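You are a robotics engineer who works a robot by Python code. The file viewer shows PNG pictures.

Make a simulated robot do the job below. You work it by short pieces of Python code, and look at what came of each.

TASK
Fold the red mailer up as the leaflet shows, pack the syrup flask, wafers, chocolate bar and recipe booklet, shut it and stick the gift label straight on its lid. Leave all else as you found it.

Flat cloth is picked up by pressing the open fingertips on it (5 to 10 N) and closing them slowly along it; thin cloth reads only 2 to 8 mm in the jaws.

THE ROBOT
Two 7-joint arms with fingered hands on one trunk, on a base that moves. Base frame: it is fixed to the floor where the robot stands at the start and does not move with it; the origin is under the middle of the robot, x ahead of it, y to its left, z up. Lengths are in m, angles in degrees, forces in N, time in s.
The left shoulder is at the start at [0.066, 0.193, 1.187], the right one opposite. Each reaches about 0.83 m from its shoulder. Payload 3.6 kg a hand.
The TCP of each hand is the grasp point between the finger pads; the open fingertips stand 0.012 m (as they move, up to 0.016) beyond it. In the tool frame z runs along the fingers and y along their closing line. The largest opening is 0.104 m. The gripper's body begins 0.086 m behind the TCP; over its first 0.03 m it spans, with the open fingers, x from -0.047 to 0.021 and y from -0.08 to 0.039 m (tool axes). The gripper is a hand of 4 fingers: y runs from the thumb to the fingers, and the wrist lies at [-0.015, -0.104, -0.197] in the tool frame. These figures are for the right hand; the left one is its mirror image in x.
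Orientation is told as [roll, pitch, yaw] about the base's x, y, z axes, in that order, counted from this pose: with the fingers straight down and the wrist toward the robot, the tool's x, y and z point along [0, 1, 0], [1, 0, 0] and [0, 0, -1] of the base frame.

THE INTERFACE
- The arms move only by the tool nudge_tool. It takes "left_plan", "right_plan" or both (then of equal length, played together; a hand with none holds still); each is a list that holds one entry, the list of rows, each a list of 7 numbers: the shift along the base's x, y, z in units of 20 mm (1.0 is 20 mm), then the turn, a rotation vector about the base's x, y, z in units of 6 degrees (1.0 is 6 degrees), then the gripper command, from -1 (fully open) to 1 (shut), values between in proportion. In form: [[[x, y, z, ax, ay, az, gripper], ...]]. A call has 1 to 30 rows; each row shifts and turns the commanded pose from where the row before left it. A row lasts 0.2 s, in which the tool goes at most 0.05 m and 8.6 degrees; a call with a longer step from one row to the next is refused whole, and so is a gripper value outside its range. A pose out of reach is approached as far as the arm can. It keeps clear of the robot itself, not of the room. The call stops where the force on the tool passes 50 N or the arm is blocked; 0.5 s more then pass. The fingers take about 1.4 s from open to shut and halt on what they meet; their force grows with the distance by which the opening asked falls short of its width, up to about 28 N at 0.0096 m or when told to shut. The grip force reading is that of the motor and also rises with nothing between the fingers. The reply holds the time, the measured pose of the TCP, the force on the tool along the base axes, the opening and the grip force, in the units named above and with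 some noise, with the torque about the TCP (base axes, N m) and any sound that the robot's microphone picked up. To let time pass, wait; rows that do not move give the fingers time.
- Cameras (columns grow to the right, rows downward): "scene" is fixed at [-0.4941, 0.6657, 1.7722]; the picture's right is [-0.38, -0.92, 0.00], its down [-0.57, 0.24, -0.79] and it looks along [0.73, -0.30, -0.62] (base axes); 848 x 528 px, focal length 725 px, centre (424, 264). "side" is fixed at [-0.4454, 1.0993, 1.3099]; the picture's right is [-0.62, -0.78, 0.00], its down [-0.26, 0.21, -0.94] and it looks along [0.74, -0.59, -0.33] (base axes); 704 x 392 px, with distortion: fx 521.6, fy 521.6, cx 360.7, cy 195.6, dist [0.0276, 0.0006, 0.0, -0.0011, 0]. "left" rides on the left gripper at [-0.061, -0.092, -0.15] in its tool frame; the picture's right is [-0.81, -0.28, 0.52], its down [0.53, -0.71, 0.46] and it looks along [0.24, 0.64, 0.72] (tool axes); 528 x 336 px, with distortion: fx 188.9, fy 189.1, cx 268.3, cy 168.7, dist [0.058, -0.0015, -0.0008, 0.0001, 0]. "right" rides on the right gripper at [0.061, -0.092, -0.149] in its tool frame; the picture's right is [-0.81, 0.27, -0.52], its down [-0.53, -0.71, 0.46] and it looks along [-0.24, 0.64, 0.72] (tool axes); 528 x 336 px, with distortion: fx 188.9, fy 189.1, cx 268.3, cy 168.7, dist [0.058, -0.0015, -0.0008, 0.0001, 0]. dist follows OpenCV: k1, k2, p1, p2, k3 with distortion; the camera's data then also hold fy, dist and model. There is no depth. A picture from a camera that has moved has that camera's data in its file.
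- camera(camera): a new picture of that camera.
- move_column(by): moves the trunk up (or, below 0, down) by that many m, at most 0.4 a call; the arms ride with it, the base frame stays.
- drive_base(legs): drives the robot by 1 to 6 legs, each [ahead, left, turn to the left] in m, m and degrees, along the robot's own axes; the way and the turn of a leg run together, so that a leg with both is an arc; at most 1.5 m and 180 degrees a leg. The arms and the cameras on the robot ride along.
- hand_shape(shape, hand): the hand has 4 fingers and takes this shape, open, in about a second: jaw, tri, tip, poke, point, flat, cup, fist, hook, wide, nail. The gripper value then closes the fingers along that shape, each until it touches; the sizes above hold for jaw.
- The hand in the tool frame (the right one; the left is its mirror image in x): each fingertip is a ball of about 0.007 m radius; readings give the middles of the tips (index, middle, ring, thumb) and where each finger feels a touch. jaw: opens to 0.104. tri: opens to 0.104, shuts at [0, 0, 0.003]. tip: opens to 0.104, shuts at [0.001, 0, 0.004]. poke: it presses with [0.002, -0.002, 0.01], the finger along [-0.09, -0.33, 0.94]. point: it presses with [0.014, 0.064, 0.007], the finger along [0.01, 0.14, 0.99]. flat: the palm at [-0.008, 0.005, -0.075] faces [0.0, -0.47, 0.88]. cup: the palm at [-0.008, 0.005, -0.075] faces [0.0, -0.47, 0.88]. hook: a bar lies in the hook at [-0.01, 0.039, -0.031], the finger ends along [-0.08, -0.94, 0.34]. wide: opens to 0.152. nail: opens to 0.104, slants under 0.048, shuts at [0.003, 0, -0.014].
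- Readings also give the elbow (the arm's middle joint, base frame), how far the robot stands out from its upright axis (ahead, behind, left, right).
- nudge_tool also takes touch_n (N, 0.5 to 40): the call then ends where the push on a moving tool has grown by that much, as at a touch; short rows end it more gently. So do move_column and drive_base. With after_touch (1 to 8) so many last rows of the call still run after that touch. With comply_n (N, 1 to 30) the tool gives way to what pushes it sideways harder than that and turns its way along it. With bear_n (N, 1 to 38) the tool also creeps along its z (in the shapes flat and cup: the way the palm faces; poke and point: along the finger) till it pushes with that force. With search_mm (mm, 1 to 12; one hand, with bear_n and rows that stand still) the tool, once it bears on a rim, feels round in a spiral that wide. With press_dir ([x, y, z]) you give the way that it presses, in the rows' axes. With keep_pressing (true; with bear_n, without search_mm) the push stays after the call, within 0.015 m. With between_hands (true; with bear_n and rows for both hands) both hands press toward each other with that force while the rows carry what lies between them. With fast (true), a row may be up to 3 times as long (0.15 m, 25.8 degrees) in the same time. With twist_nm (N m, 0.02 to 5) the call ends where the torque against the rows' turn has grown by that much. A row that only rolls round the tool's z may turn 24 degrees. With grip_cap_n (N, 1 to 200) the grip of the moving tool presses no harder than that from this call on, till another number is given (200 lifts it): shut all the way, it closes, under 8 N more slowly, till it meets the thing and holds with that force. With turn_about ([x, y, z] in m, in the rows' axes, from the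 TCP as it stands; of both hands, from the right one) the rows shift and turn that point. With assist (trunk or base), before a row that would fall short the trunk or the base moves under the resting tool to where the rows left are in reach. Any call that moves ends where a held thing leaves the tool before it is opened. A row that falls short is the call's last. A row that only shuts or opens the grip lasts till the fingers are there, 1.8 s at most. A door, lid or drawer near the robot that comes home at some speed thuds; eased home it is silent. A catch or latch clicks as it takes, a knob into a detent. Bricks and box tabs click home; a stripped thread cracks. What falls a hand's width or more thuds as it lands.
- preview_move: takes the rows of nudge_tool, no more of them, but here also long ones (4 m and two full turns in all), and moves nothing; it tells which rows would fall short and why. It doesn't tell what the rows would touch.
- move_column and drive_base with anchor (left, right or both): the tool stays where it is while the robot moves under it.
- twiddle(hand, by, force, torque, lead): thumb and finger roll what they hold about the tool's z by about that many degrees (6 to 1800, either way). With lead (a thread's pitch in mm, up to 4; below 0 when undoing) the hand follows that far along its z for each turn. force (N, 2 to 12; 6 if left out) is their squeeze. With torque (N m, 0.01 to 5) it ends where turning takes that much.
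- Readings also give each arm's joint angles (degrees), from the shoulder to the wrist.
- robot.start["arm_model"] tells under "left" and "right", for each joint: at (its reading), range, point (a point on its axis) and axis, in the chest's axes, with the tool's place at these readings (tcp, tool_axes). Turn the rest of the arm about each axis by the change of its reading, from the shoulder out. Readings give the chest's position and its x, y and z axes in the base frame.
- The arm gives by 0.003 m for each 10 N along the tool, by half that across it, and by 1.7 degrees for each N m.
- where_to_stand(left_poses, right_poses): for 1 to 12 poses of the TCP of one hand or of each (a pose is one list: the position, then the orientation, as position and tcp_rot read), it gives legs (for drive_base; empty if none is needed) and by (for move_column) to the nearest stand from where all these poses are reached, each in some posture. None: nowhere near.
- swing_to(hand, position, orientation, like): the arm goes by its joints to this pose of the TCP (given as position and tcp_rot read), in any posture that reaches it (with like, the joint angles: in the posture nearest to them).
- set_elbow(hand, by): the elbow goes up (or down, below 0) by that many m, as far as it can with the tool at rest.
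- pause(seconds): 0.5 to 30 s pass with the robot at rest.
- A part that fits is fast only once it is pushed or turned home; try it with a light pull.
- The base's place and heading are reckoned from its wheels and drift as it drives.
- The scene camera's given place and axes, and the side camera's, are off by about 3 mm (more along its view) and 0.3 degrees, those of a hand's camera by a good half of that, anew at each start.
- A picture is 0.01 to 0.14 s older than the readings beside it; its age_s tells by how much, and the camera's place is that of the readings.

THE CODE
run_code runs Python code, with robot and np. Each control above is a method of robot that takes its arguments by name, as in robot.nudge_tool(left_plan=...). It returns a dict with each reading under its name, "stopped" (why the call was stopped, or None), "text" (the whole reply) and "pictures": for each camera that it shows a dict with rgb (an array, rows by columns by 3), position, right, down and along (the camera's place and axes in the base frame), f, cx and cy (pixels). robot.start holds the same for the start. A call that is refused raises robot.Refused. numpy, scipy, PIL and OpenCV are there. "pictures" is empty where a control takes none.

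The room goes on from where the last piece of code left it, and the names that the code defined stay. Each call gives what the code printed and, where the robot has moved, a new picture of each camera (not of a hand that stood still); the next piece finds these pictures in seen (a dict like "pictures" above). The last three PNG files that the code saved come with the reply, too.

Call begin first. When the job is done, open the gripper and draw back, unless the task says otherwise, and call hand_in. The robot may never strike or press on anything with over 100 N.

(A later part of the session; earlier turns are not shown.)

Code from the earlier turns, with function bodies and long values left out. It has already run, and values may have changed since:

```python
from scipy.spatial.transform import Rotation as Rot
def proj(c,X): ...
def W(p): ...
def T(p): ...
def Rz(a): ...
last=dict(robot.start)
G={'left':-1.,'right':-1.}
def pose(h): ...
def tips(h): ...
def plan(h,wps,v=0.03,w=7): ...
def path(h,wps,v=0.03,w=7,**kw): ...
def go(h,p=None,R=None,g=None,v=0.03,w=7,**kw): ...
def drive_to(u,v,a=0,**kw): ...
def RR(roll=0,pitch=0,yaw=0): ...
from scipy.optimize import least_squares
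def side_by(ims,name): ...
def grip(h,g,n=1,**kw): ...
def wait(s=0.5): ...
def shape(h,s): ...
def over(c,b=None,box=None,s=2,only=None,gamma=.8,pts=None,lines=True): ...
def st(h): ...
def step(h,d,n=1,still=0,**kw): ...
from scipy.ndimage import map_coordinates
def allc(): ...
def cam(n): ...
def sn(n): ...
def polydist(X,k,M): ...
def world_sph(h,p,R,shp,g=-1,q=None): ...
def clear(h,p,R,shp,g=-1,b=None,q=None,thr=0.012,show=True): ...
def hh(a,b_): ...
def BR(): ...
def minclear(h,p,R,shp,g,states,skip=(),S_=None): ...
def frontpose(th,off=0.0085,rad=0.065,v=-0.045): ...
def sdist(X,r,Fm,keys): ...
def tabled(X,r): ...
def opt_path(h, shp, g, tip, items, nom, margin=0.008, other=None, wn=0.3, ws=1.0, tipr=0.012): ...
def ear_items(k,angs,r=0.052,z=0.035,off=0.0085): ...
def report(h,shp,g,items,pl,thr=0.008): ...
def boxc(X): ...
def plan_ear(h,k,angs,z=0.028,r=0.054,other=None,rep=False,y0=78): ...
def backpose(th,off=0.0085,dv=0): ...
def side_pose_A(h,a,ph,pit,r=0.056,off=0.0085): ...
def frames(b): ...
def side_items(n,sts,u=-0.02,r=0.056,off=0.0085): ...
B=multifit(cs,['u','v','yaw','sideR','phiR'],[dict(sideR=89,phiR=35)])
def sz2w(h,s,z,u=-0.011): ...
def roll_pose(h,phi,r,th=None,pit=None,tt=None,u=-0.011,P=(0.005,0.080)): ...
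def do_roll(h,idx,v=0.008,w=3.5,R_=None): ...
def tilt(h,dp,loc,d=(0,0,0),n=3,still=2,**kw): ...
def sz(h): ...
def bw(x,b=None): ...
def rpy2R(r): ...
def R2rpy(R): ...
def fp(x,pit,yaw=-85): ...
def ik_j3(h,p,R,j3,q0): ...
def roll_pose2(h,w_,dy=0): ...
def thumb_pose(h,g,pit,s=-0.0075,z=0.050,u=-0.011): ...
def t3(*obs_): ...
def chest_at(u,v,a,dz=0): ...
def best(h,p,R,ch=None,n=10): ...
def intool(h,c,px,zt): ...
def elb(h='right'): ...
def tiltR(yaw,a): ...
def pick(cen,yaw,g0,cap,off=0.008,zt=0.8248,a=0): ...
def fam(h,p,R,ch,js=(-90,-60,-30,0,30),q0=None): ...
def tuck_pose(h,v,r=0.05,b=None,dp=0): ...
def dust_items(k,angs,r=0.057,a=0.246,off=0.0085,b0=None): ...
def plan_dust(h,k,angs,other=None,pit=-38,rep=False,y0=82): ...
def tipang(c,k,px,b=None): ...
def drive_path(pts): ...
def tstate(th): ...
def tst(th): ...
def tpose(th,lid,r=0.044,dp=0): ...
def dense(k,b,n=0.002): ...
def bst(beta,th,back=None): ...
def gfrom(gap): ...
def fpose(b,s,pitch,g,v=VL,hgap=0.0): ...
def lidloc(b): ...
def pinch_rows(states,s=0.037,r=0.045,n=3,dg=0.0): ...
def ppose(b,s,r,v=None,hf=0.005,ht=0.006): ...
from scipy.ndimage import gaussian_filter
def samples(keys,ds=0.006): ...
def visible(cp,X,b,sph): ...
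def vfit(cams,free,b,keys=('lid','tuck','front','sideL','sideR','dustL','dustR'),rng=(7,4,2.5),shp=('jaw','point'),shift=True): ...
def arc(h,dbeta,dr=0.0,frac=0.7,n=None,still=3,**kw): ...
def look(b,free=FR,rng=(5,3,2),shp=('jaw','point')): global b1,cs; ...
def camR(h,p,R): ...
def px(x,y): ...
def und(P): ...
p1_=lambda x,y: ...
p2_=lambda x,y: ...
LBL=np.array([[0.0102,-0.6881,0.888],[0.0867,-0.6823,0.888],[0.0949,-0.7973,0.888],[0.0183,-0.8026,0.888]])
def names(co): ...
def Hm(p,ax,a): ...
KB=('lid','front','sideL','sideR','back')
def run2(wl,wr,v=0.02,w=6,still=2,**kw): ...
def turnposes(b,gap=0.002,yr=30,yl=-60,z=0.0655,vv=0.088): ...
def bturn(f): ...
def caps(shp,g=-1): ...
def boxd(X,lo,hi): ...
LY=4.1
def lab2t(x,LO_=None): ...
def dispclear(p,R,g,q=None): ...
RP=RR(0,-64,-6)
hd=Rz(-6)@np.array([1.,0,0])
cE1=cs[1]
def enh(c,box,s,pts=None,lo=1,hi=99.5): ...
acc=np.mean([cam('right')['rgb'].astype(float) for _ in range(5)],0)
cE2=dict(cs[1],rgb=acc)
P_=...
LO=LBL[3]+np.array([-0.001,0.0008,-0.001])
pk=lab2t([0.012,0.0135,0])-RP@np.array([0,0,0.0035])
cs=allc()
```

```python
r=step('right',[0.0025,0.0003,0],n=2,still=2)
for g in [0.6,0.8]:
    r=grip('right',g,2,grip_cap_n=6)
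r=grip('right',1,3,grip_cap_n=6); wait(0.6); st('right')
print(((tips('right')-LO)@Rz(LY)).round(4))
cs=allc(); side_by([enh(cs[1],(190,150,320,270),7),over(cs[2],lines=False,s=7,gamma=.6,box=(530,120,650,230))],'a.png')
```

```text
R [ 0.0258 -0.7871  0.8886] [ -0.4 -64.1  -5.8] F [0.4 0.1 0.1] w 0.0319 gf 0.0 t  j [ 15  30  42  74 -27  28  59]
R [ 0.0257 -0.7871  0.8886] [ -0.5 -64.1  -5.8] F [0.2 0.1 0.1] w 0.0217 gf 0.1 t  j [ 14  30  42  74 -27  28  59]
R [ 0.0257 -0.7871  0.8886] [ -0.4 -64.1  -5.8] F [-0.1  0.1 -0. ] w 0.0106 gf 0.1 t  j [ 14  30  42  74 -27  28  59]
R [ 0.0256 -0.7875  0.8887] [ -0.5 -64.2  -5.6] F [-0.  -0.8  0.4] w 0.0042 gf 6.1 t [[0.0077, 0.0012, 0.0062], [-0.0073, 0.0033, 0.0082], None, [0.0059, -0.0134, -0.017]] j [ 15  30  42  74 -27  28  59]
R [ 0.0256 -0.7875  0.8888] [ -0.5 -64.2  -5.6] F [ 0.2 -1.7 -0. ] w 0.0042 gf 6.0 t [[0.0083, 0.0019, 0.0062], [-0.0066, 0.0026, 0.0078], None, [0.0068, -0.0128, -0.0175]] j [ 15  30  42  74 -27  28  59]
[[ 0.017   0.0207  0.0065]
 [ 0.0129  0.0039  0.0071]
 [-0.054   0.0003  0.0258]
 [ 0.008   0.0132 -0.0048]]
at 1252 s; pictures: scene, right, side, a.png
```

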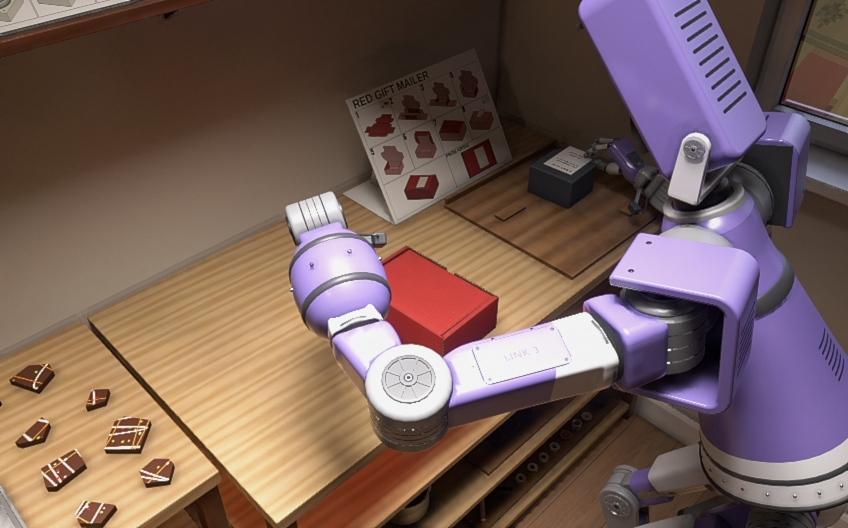

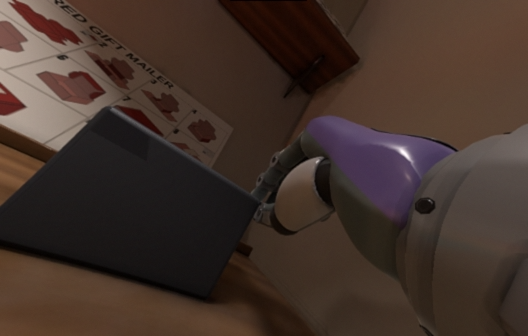

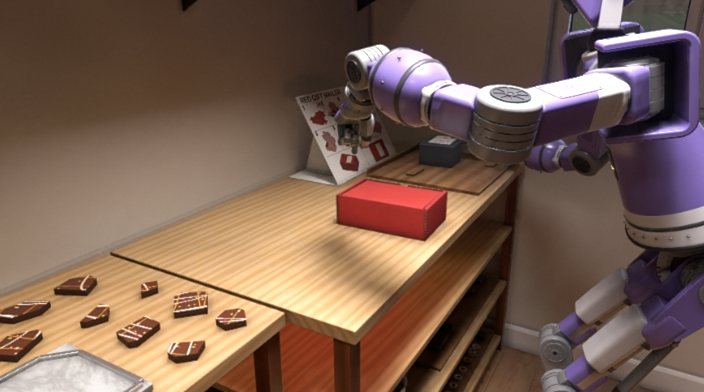

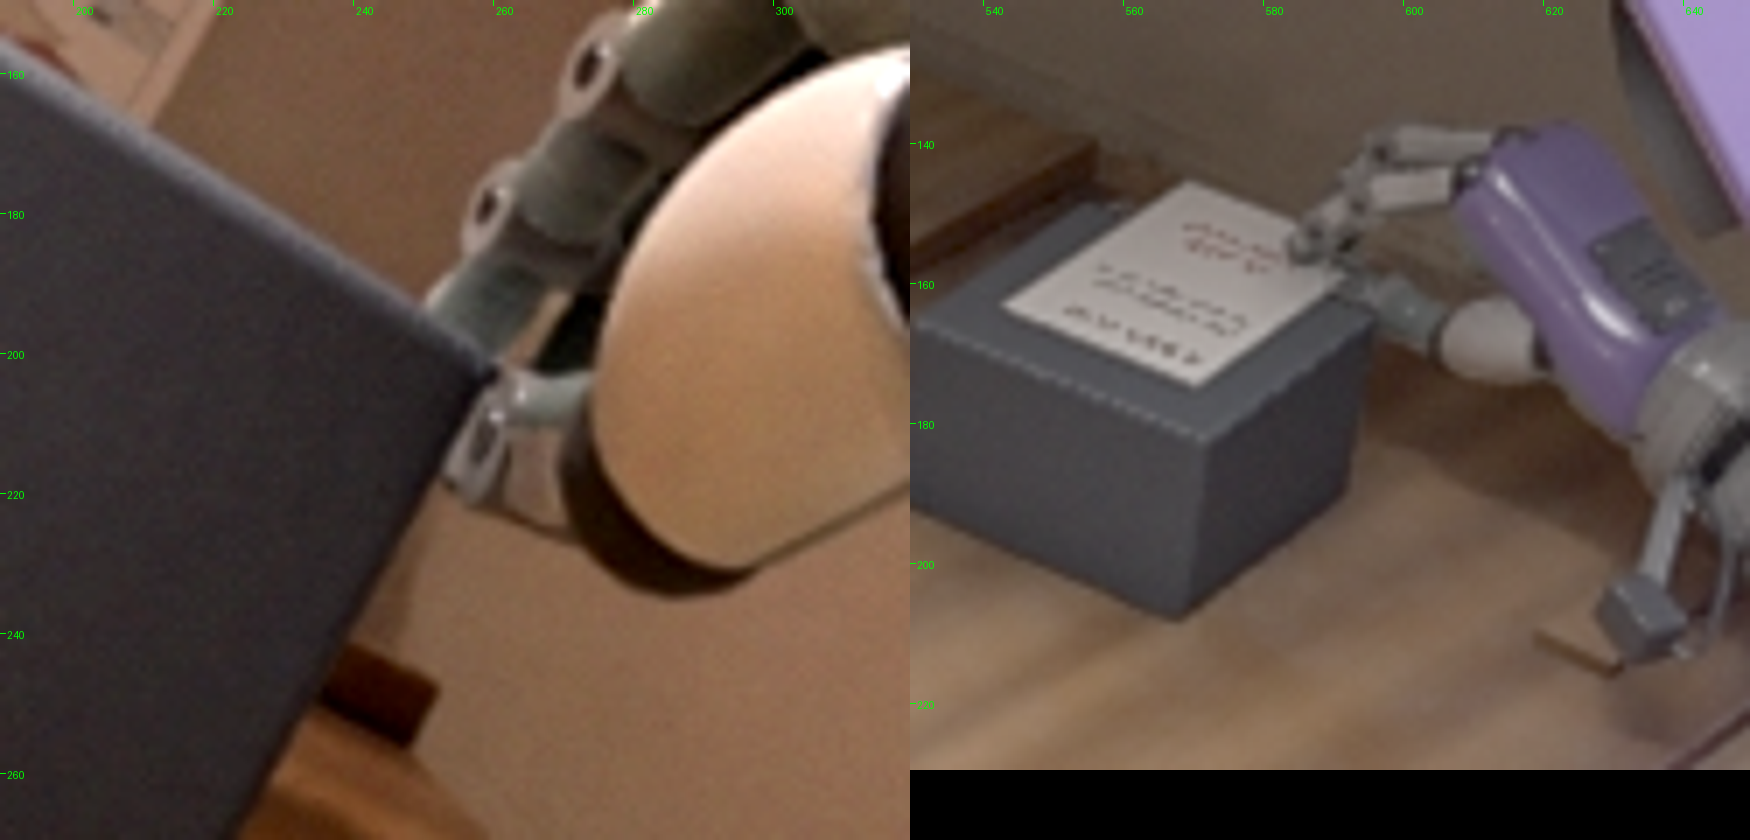

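```python
ev=Rz(LY)@np.array([0,-1.,0])
for i in range(3):
    r=step('right',ev*0.002+np.array([0,0,0.0005]),n=1,still=3)
print(last['right_fingertips'])
cs=allc(); side_by([enh(cs[1],(190,150,320,270),7),over(cs[2],lines=False,s=7,gamma=.6,box=(530,120,650,230),pts=LBL)],'a.png')
```

```text
R [ 0.0262 -0.7892  0.8893] [  0.1 -63.9  -6.2] F [-0.4  0.6 -0. ] w 0.0044 gf 4.5 t [[0.0087, 0.0019, 0.0057], [-0.0066, 0.0028, 0.0068], None, [0.0002, -0.0033, -0.0039]] j [ 14  30  42  74 -27  28  60]
R [ 0.0271 -0.7915  0.889 ] [  0.2 -64.   -6.3] F [ 0.1  0.4 -0. ] w 0.0045 gf 4.3 t [[0.0102, 0.0023, 0.0053], [-0.0086, 0.001, 0.0046], None, [0.0007, -0.0025, -0.0029]] j [ 14  31  42  74 -27  28  60]
R [ 0.0267 -0.7938  0.8887] [  0.2 -64.   -6.3] F [0.2 0.  0.1] w 0.0034 gf 4.2 t [[0.0089, 0.0022, 0.0052], [-0.008, 0.0021, 0.0066], None, [-0.0003, -0.0031, -0.0034]] j [ 15  31  42  73 -27  29  60]
[[0.008, 0.0074, 0.003], [-0.0095, 0.0061, 0.0035], [-0.0253, -0.0054, -0.0627], [0.0001, -0.008, 0.0021]]
at 1255 s; pictures: scene, right, side, a.png
```

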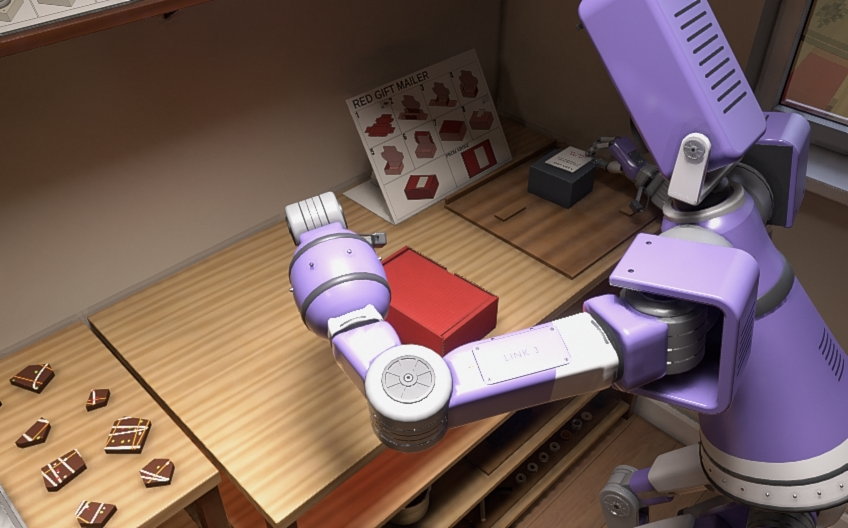

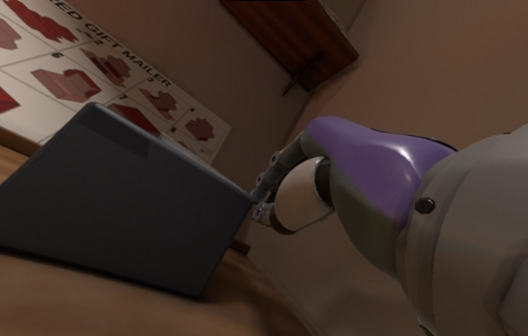

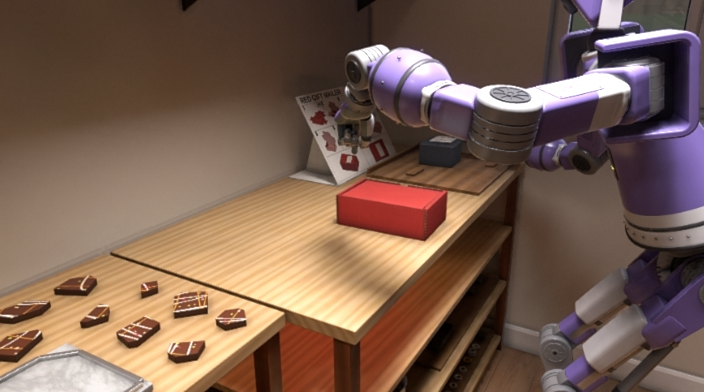

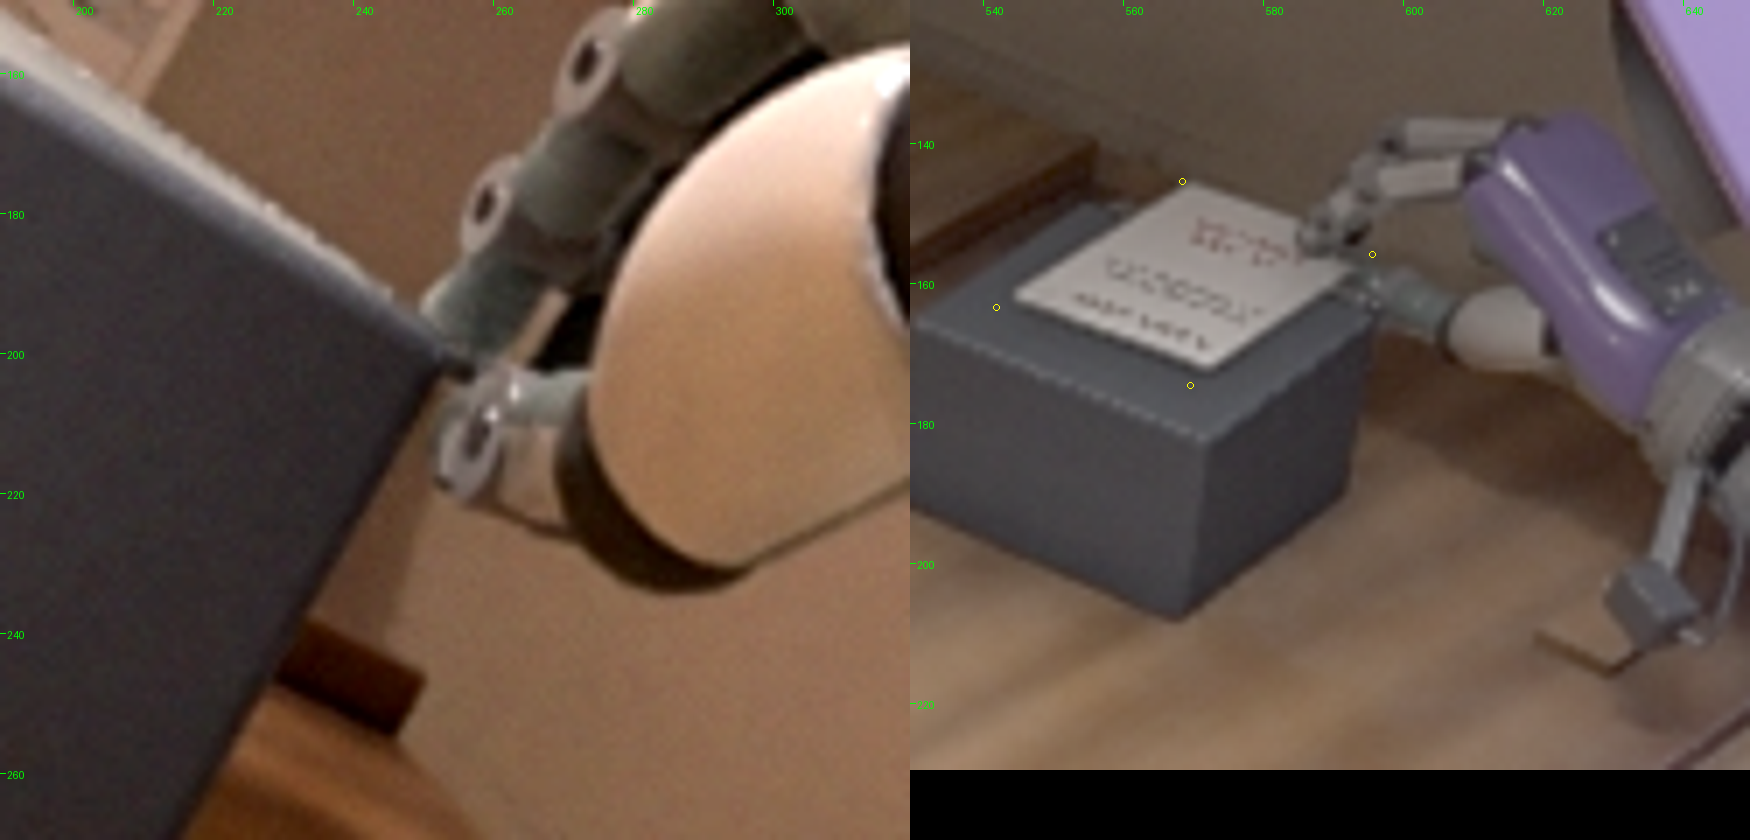

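```python
r=step('right',ev*0.004+np.array([0,0,0.015]),n=6,still=2)
c_a=cam('right'); s_a=cam('scene')
r=step('right',np.array([0,0,0.025]),n=8,still=3)
print(last['right_fingertips'])
cs=allc(); side_by([enh(c_a,(100,100,320,290),3),enh(cs[1],(100,100,320,290),3),over(cs[2],lines=False,s=5,gamma=.6,box=(530,110,650,220),pts=LBL)],'a.png')
```

```text
R [ 0.0276 -0.7977  0.9043] [  0.2 -64.   -6.2] F [ 0.1 -0.1 -0.1] w 0.0 gf 4.3 t [[0.0076, 0.0001, 0.0046], [-0.0081, 0.0005, 0.0045], None, [0.0, -0.0004, 0.002]] j [ 13  33  42  75 -27  27  62]
R [ 0.0273 -0.7979  0.9288] [  0.2 -63.8  -6.3] F [ 0.3 -0.   0.1] w 0.0 gf 4.5 t [[0.0087, 0.0002, 0.0047], [-0.0075, -0.0002, 0.0039], None, [0.0003, -0.0011, 0.003]] j [ 10  35  42  80 -26  22  64]
[[0.0082, 0.0052, 0.0043], [-0.0078, 0.0064, 0.0029], [-0.0253, -0.0054, -0.0627], [0.0008, -0.0067, 0.003]]
at 1259 s; pictures: scene, right, side, a.png
```

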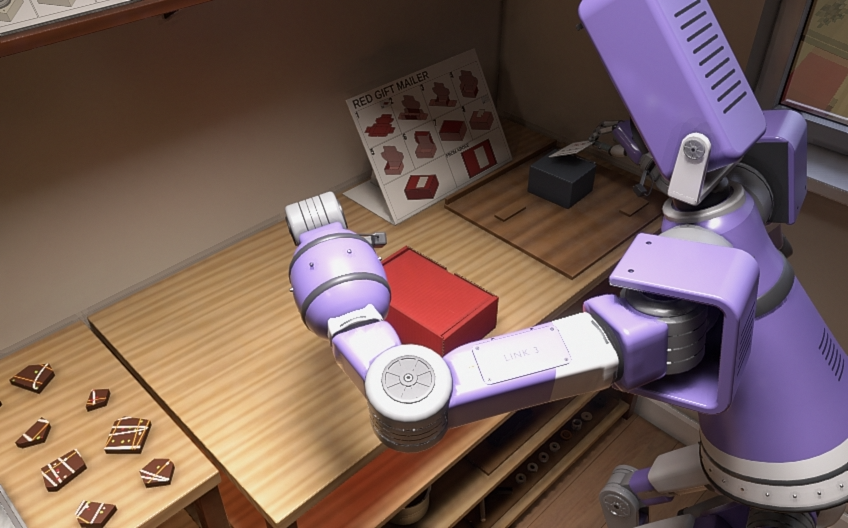

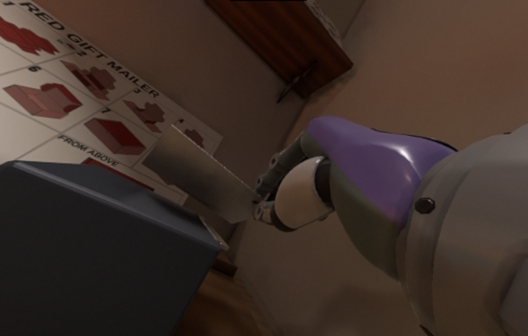

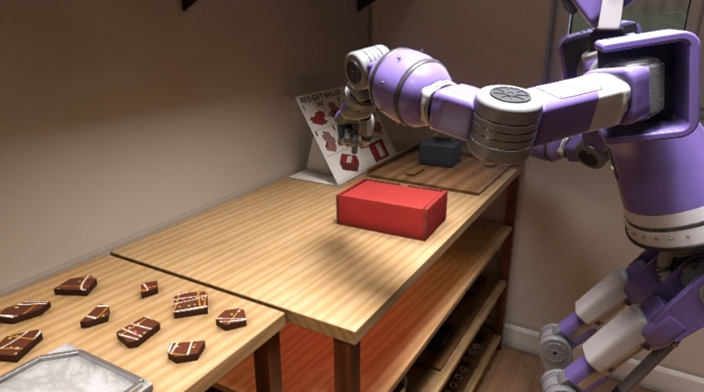

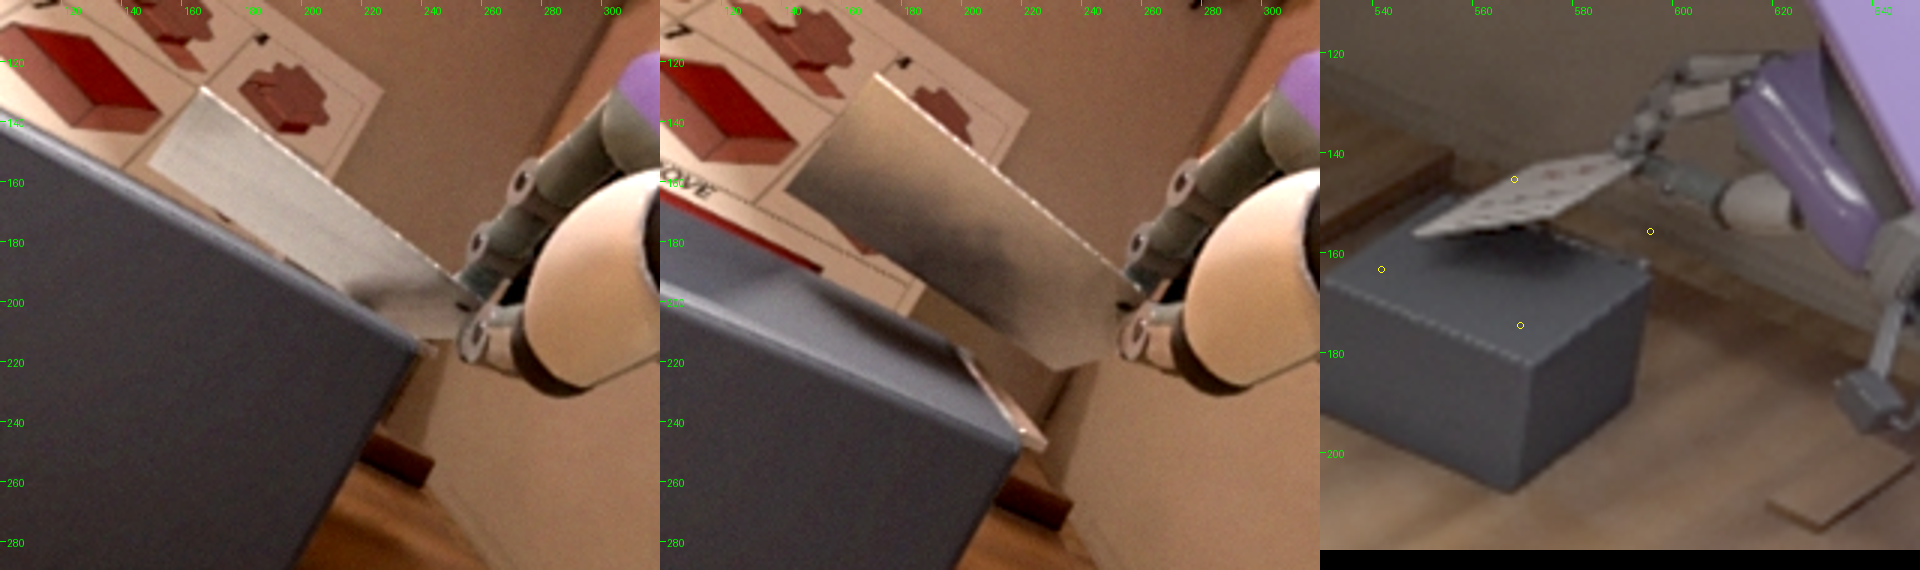

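```python
p,R=pose('right')
w=[(p+[0,0.03,0.035],R),(np.array([0.03,-0.66,0.985]),RR(0,-62,0)),(np.array([0.05,-0.52,0.99]),RR(0,-60,10))]
t=robot.preview_move(right_plan=[plan('right',w,v=0.03,w=7)])['text']; print(t)
if 'every row' in t: r=path('right',w,v=0.012,w=4); elb('right')
pp=np.array([-0.046,-0.209,0.90]); Rp=RR(0,-64,-7)
for stand in [(-0.66,-0.05,-10),(-0.70,-0.05,-5),(-0.70,-0.10,0),(-0.68,0.0,-15)]:
    print(stand); ch=chest_at(*stand); best('right',pp,Rp,ch=ch); best('left',np.array([0.0,-0.115,0.885]),RR(0,0,-60),ch=ch)
cs=allc()
```

```text
every row is in reach
right fingertips at the last pose, as now bent (base frame): [[0.692, -0.024, 0.994], [0.699, -0.038, 0.995], [0.655, -0.086, 1.017], [0.69, -0.035, 0.983]]
R [ 0.0501 -0.52    0.9897] [  0.3 -60.2   9.8] F [-1.4 -0.3 -0.3] w 0.0 gf 4.1 t [[0.0077, -0.0004, 0.0041], [-0.0084, 0.0, 0.003], None, [-0.0004, -0.0002, 0.0027]] j [  8  42  15 118 -26 -13  69]
   elbow [-0.437 -0.664  0.963] [0.617, 0.26, 0.503, 0.485]
(-0.66, -0.05, -10)
     r [ 57.  24. -62.  90. 111.  53. -76.] marg 47 elb [-0.49 -0.38  0.94]
     r [ 43.  13. -39.  90. -82. -35.  97.] marg 36 elb [-0.53 -0.32  0.9 ]
     l [ 95.  21. -66.  59.  76. -57. -20.] marg 43 elb [-0.27  0.16  1.08]
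     l [ 117.   21. -113.   59.  -64.   35.  157.] marg 14 elb [-0.25  0.16  1.17]
     l [  93.   20.  -61.   59. -108.   59.  160.] marg 12 elb [-0.27  0.16  1.07]
(-0.7, -0.05, -5)
     r [ 63.  28. -66.  85. 115.  56. -71.] marg 49 elb [-0.48 -0.38  0.96]
     r [ 48.  16. -38.  85. -80. -37. 101.] marg 39 elb [-0.53 -0.33  0.91]
     r [ 38.  -8.  -6.  85.  56.   9. -64.] marg 14 elb [-0.56 -0.21  0.89]
     l [105.  -4. -68.  12.  92. -55. -49.] marg 10 elb [-0.32  0.06  1.13]
     l [106.  -4. -84.  12. -71.  53. 130.] marg 10 elb [-0.32  0.06  1.13]
     l [107. -15.  92.  12. -59. -59. -63.] marg 7 elb [-0.32  0.06  1.13]
(-0.7, -0.1, 0)
     r [ 64.  28. -69.  87. 118.  65. -74.] marg 45 elb [-0.45 -0.41  0.96]
     r [ 45.  14. -36.  87. -80. -41.  96.] marg 36 elb [-0.51 -0.35  0.9 ]
     r [ 36.  -6. -11.  87.  74.  18. -81.] marg 17 elb [-0.55 -0.26  0.88]
     none
(-0.68, 0.0, -15)
     r [ 66.  24. -69.  82. 112.  49. -67.] marg 47 elb [-0.5  -0.35  0.96]
     r [ 47.  10. -35.  82. -89. -25. 105.] marg 33 elb [-0.55 -0.27  0.9 ]
     l [ 96.  18. -64.  51.  75. -56. -20.] marg 40 elb [-0.27  0.16  1.09]
     l [ 112.   19. -104.   51.  -70.   40.  159.] marg 13 elb [-0.25  0.16  1.15]
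     l [126. -20. 143.  51. -89. -49. -86.] marg 3 elb [-0.3   0.    1.21]
at 1265 s; pictures: scene, right, side
```

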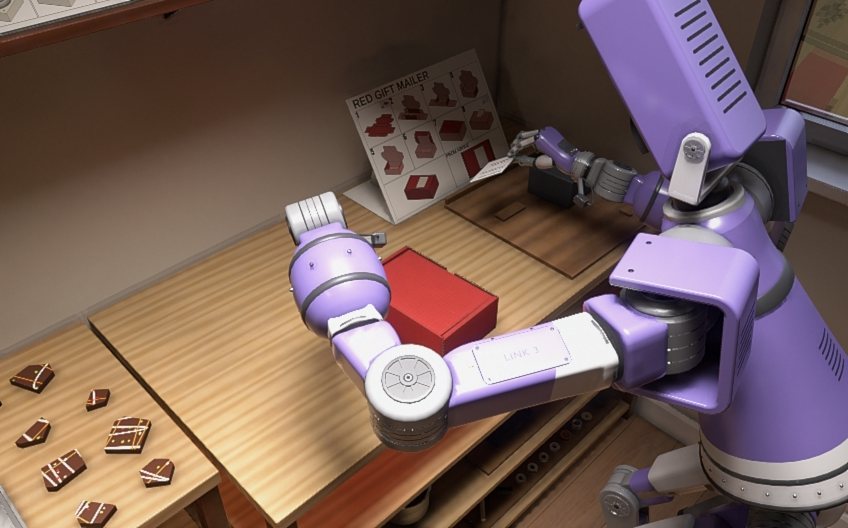

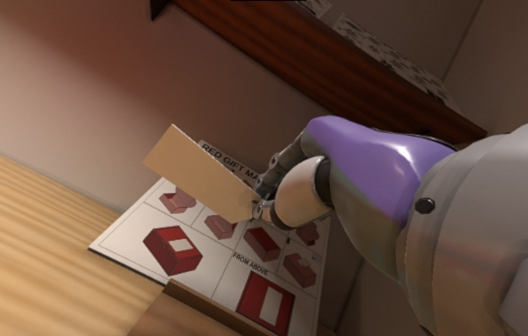

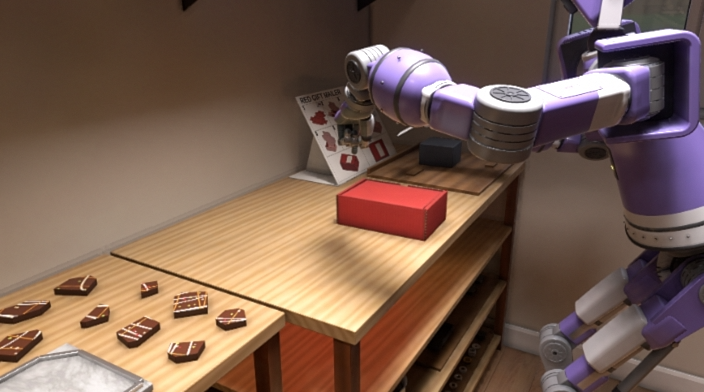

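```python
r=drive_to(-0.65,-0.06,-10); st('left'); st('right')
shape('left','jaw'); grip('left',0.9,1)
wl=[(np.array([-0.03,0.0,1.0]),RR(0,0,-60))]; 
wr=[(np.array([-0.10,-0.38,0.99]),RR(0,-62,-10)),(np.array([-0.046,-0.215,0.96]),RR(0,-64,-7))]
t=robot.preview_move(right_plan=[plan('right',wr+[(pp,Rp)],v=0.03,w=7)])['text']; print(t)
r=path('left',wl,v=0.02,w=6)
if 'every row' in t: r=path('right',wr,v=0.015,w=4); elb('right')
wait(0.6); cs=allc()
b2=vfit(cs[:1],['u','v','yaw'],B,keys=KB,shp=('jaw','tri'),shift=False,rng=(10,5,3,2))
side_by([over(cs[0],b2,s=1.8,only=['lid','front','sideL','sideR']),over(cs[1],b2,s=1.8,only=['lid','front','sideL','sideR'])],'a.png')
```

```text
(array([-0.6476, -0.0655]), np.float64(-9.953360260468186))
L [-0.0665  0.0256  1.0205] [ -0.2   0.3 -63.2] F [-0.1  1.2  0.7] w 0.096 gf 0.0 t  j [107  54 -70  93  95 -67 -17]
R [-0.195  -0.5333  0.9901] [ -0.4 -60.  -13.5] F [-0.2 -0.1 -0.1] w 0.0004 gf 4.5 t [[0.0097, -0.0003, 0.0031], [-0.0083, 0.0, 0.0032], None, [0.0008, 0.0001, 0.0024]] j [  8  42  15 118 -26 -13  69]
jaw [[-0.006, 0.0577, 0.0029], [0.0114, 0.0593, 0.0033], [0.0287, 0.0588, -0.001], [-0.0003, -0.0594, 0.0011]] 0.0972
L [-0.0666  0.0252  1.0204] [ -0.5   0.3 -63.3] F [-0.1 -0.2 -0. ] w 0.0071 gf 0.0 t  j [107  54 -70  93  95 -67 -17]
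every row is in reach
right fingertips at the last pose, as now bent (base frame): [[0.49, 0.229, 0.904], [0.493, 0.212, 0.905], [0.435, 0.179, 0.923], [0.486, 0.219, 0.894]]
L [-0.0298  0.0001  0.9996] [  0.2   0.2 -60.2] F [-0.6  0.4  0.7] w 0.0057 gf 0.0 t  j [106  47 -71  85  91 -65 -16]
R [-0.0453 -0.2159  0.9628] [ -0.4 -64.1  -6.7] F [-0.  -0.1  0.4] w 0.0002 gf 3.9 t [[0.0076, -0.0001, 0.0032], [-0.0081, -0.0003, 0.0034], None, [-0.0003, -0.0008, 0.0032]] j [ 43  12 -36 102 -65 -36  76]
   elbow [-0.518 -0.335  0.896] [0.659, 0.26, 0.476, 0.31]
vfit {'u': -0.0402, 'v': -0.1677, 'yaw': 93.1} n [266] med 0.29 [[-0.0, -0.0]]
at 1280 s; pictures: scene, right, left, side, a.png
```

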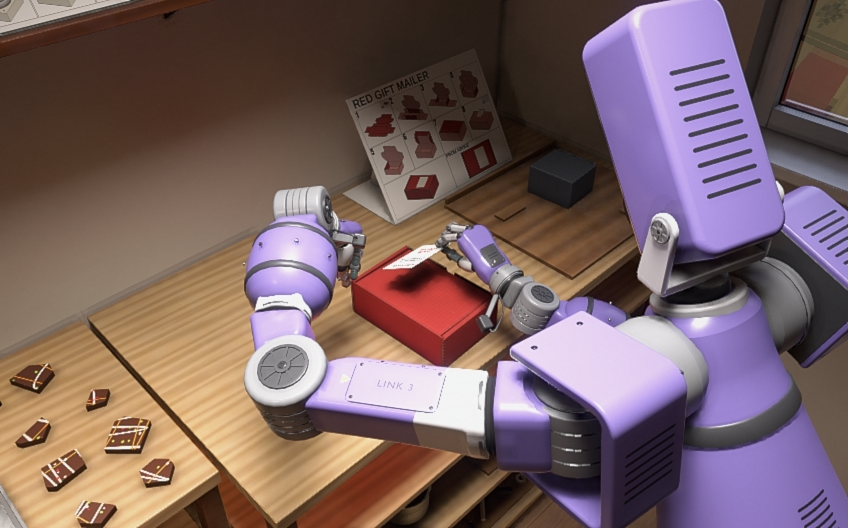

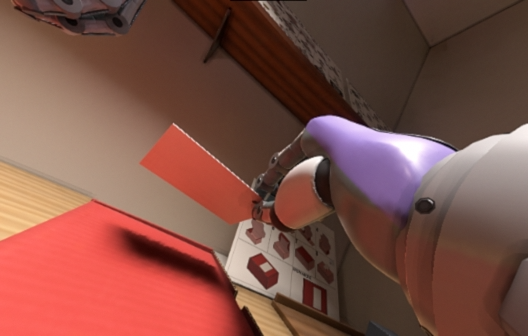

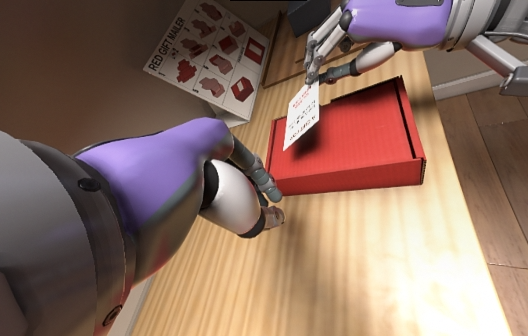

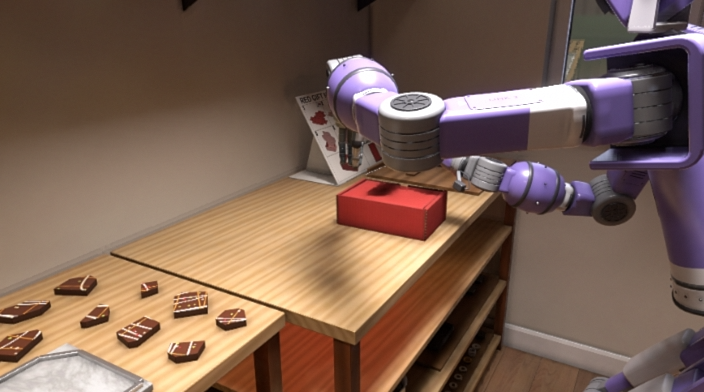

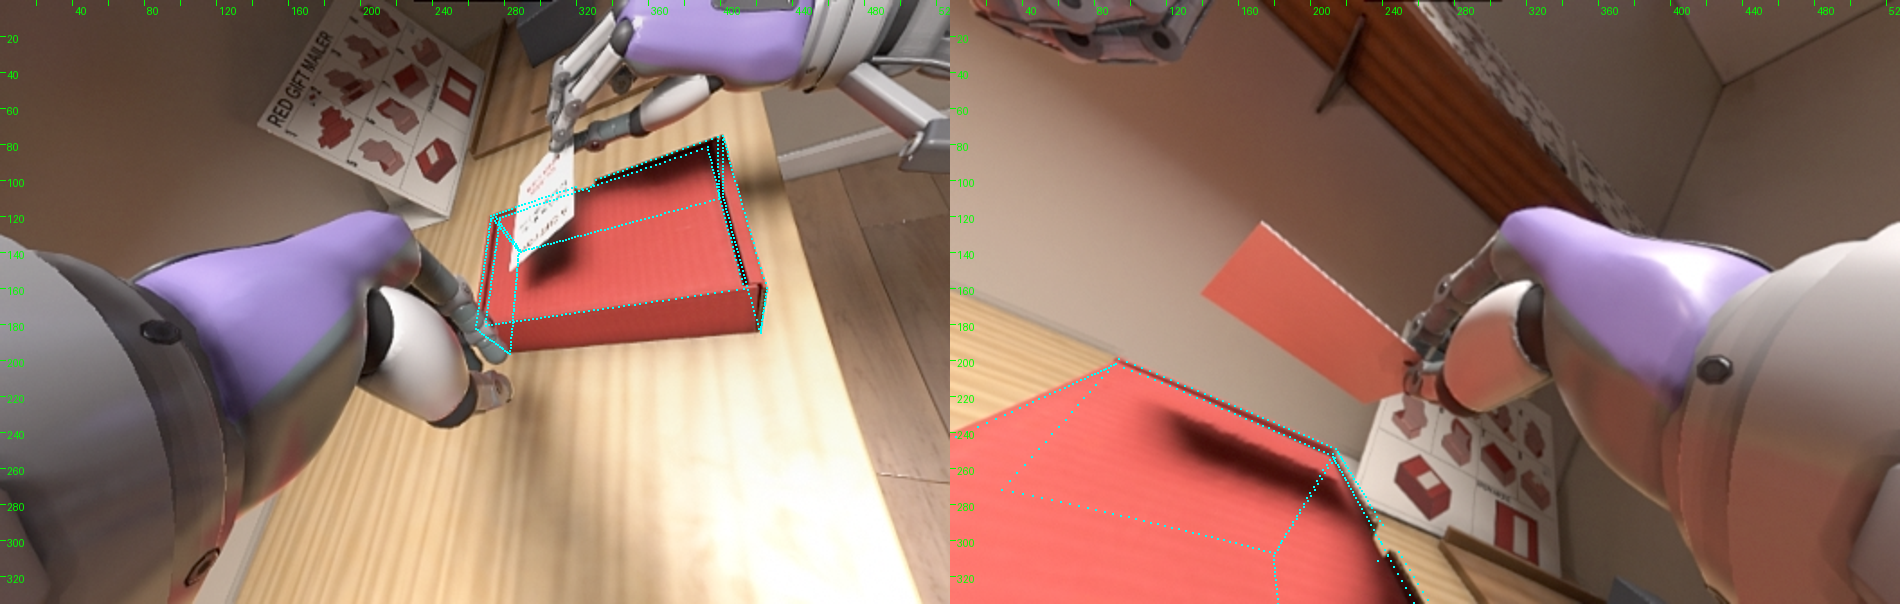

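```python
B.update(b2)
LW_,LL_=0.0767,0.115
LC=np.array([[0,0,0],[LW_,0,0],[LW_,LL_,0],[0,LL_,0]])  # label frame: x near->far, y bottom->top
def labfit(cams,p0,R0_,rng=(8,4,2.5,2),shp=('jaw','tri'),free=(1,1,1,1,1,1),verbose=True):
    S_=[];Tn=[]
    for a,b_ in zip(LC,np.roll(LC,-1,0)):
        n=int(np.linalg.norm(a-b_)/0.003)
        for s in (np.arange(n)+.5)/n: S_.append(a+(b_-a)*s); Tn.append((b_-a)/np.linalg.norm(b_-a))
    S_=np.array(S_); Tn=np.array(Tn); fr=np.array(free,float)
    sph=[world_sph(h,*pose(h),s,G[h],np.array(last[h+'_joint angles'])) for h,s in zip(('left','right'),shp)]
    ims=[gaussian_filter(c['rgb'].astype(float),(0.6,0.6,0)) for c in cams]; p,R=p0.copy(),R0_.copy(); cen=LC.mean(0)
    for r_ in rng:
        Ms=[]
        for c,im in zip(cams,ims):
            Xt=p+S_@R.T; q=proj(c,W(Xt)); t=proj(c,W(Xt+0.001*Tn@R.T))-q; t/=np.linalg.norm(t,axis=1)[:,None]+1e-9; n=np.c_[t[:,1],-t[:,0]]; h,w=im.shape[:2]
            ok=~np.isnan(q[:,0])&(q[:,0]>3)&(q[:,0]<w-4)&(q[:,1]>3)&(q[:,1]<h-4)&visible(T(c['position']),Xt,dict(B,dz=-0.5),sph); idx=np.where(ok)[0]; s=np.arange(-r_,r_+.01,.2)
            if not len(idx): Ms.append((idx,None,None)); continue
            def smp(o): Q=q[idx,None]+n[idx,None]*(s+o)[None,:,None]; return np.stack([map_coordinates(im[...,ch],[Q[...,1],Q[...,0]],order=1,mode='nearest') for ch in range(3)],-1)
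            score=np.linalg.norm(smp(.8)-smp(-.8),axis=2); j=(score*(1-0.3*(s/r_)**2)).argmax(1); good=(score.max(1)>12)&(j>0)&(j<len(s)-1)
            Ms.append((idx[good],(q[idx]+n[idx]*s[j][:,None])[good],n[idx][good]))
        def mk(x):
            x=x*fr; Rn=Rot.from_rotvec(np.radians(x[3:])).as_matrix()@R; return p+R@cen+x[:3]*0.001-Rn@cen,Rn
        def f(x):
            pn,Rn=mk(x); X=W(pn+S_@Rn.T)
            return np.concatenate([((proj(c,X[i])-q)*n).sum(1) for c,(i,q,n) in zip(cams,Ms) if len(i)]+[x*0.05])
        r=least_squares(f,np.zeros(6),loss='soft_l1',f_scale=max(0.6,r_/5)); p,R=mk(r.x)
    if verbose: print('labfit n',[len(m[0]) for m in Ms],'med %.2f'%np.median(np.abs(r.fun)))
    return p,R
def labinfo(p,R,b=None):
    b=B if b is None else b; C=(p+LC@R.T-bw([0,0,0],b))@Rz(b['yaw']); print('corners in box frame (nearBot, farBot, farTop, nearTop)\n',C.round(4),'centre',C.mean(0).round(4))
    y=Rz(-b['yaw'])@R[:,1]; x=Rz(-b['yaw'])@R[:,0]; print('long axis yaw %.1f elev %.1f | short axis yaw %.1f elev %.1f'%(np.degrees(np.arctan2(y[1],y[0])),np.degrees(np.arcsin(y[2])),np.degrees(np.arctan2(x[1],x[0])),np.degrees(np.arcsin(x[2]))))
pr,Rr=pose('right')
# initial guess: natural plane, 10 deg about the closing line
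Rl0=Rr@np.array([[0,1,0],[0,0,1],[1,0,0.]])@Rz(10); pl0=pr+Rr@np.array([0,0,0.003])-Rl0@np.array([0.011,0.0125,0]); print(np.linalg.det(Rl0))
side_by([over(cs[0],lines=False,s=6,box=(260,60,350,170),pts=pl0+LC@Rl0.T),over(cs[1],lines=False,s=5,box=(125,105,285,240),pts=pl0+LC@Rl0.T),over(cs[2],lines=False,s=6,box=(370,220,470,290),pts=pl0+LC@Rl0.T)],'a.png')
```

```text
1.0000000000000007
at 1280 s; pictures: a.png
```

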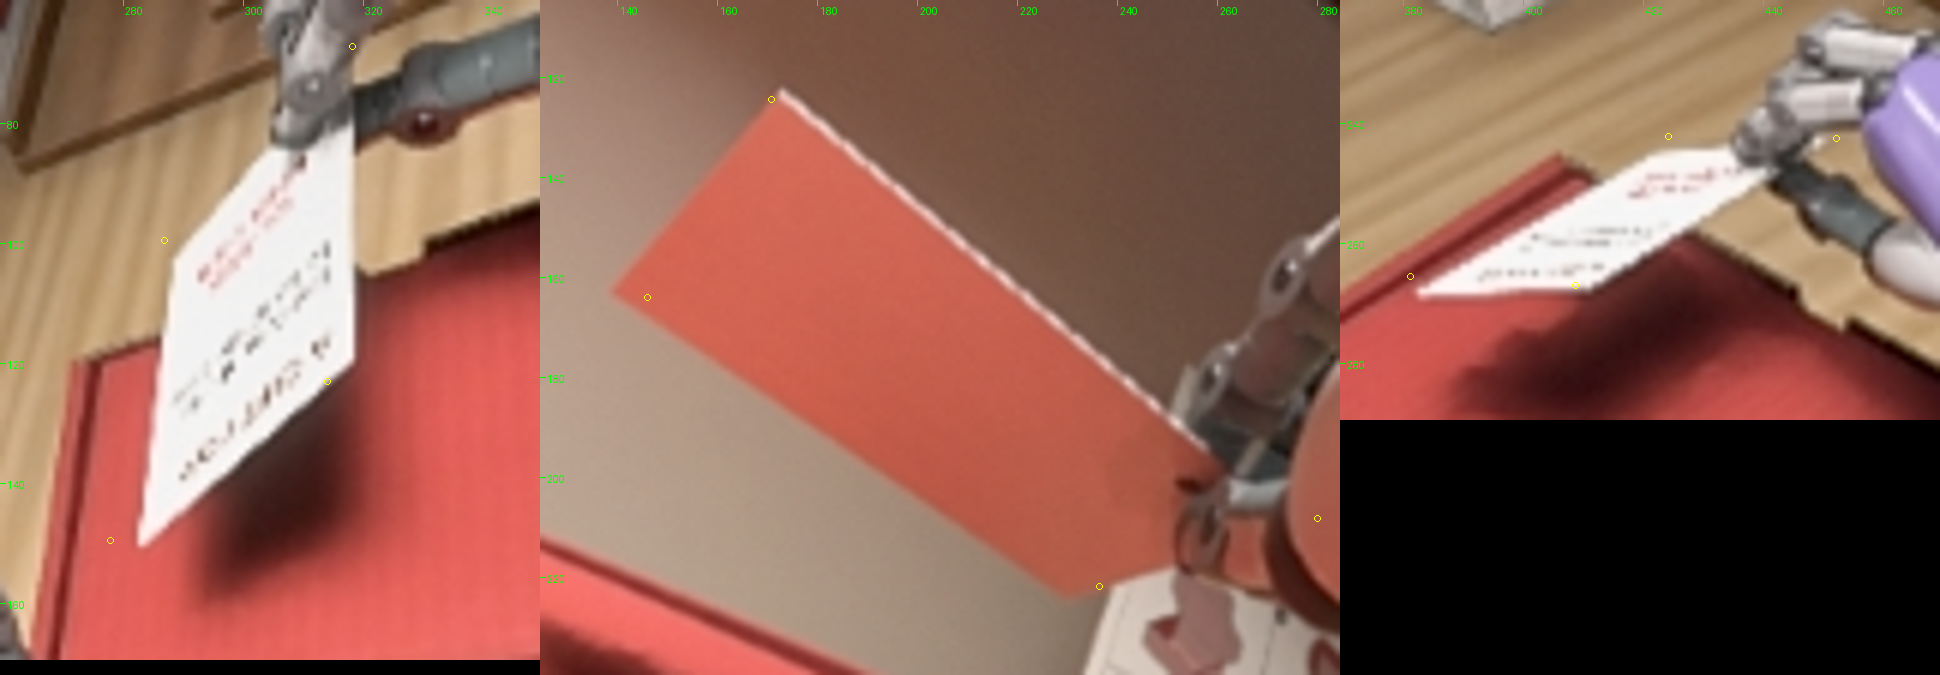

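```python
pl1,Rl1=labfit(cs[:2],pl0,Rl0,rng=(10,7,4,2.5,2)); labinfo(pl1,Rl1)
pl2,Rl2=labfit(cs[1:2],pl1,Rl1,rng=(3,2)); labinfo(pl2,Rl2)
pl3,Rl3=labfit(cs[:1],pl1,Rl1,rng=(3,2)); labinfo(pl3,Rl3)
print('tips in label frame',((tips('right')-pl1)@Rl1).round(4))
LIN=(Rr.T@(pl1-pr),Rr.T@Rl1); print(LIN)
b3=vfit(cs[1:2],['u','v','yaw'],B,keys=KB,shp=('jaw','tri'),shift=False,rng=(4,3,2)); b3=vfit(cs[:2],['u','v','yaw','dz','lid'],B,keys=KB,shp=('jaw','tri'),shift=False,rng=(4,3,2))
P_=pl1+LC@Rl1.T
side_by([over(cs[0],lines=False,s=6,box=(260,60,350,170),pts=P_),over(cs[1],lines=False,s=5,box=(125,105,285,240),pts=P_),over(cs[2],lines=False,s=6,box=(370,220,470,290),pts=P_)],'a.png')
```

```text
labfit n [110, 106] med 0.21
corners in box frame (nearBot, farBot, farTop, nearTop)
 [[-0.0603  0.0132  0.1602]
 [-0.0536 -0.054   0.1239]
 [ 0.0607 -0.0493  0.136 ]
 [ 0.054   0.0179  0.1724]] centre [ 0.0002 -0.018   0.1481]
long axis yaw 2.4 elev 6.1 | short axis yaw -84.3 elev -28.3
labfit n [107] med 0.04
corners in box frame (nearBot, farBot, farTop, nearTop)
 [[-0.0599  0.0114  0.1605]
 [-0.0535 -0.0554  0.1234]
 [ 0.0608 -0.0513  0.1358]
 [ 0.0543  0.0155  0.173 ]] centre [ 0.0004 -0.0199  0.1482]
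long axis yaw 2.1 elev 6.2 | short axis yaw -84.5 elev -29.0
labfit n [108] med 0.17
corners in box frame (nearBot, farBot, farTop, nearTop)
 [[-0.0585  0.0147  0.1637]
 [-0.0517 -0.0524  0.1271]
 [ 0.0625 -0.0475  0.1394]
 [ 0.0557  0.0195  0.176 ]] centre [ 0.002  -0.0164  0.1515]
long axis yaw 2.4 elev 6.2 | short axis yaw -84.2 elev -28.5
tips in label frame [[ 0.011   0.0207  0.0072]
 [ 0.0071  0.0049  0.0085]
 [-0.06    0.0037 -0.007 ]
 [ 0.0094  0.0125 -0.0046]]
(array([-0.0144, -0.0017, -0.0033]), array([[ 0.241 ,  0.9705,  0.0087],
       [-0.0543,  0.0045,  0.9985],
       [ 0.969 , -0.2411,  0.0538]]))
vfit {'u': -0.0416, 'v': -0.1659, 'yaw': 92.9} n [129] med 0.37 [[-0.0, 0.0]]
vfit {'u': -0.0401, 'v': -0.1667, 'yaw': 93.4, 'dz': 0.0003, 'lid': 89.0} n [276, 126] med 0.40 [[-0.0, -0.0], [-0.0, 0.0]]
at 1280 s; pictures: a.png
```

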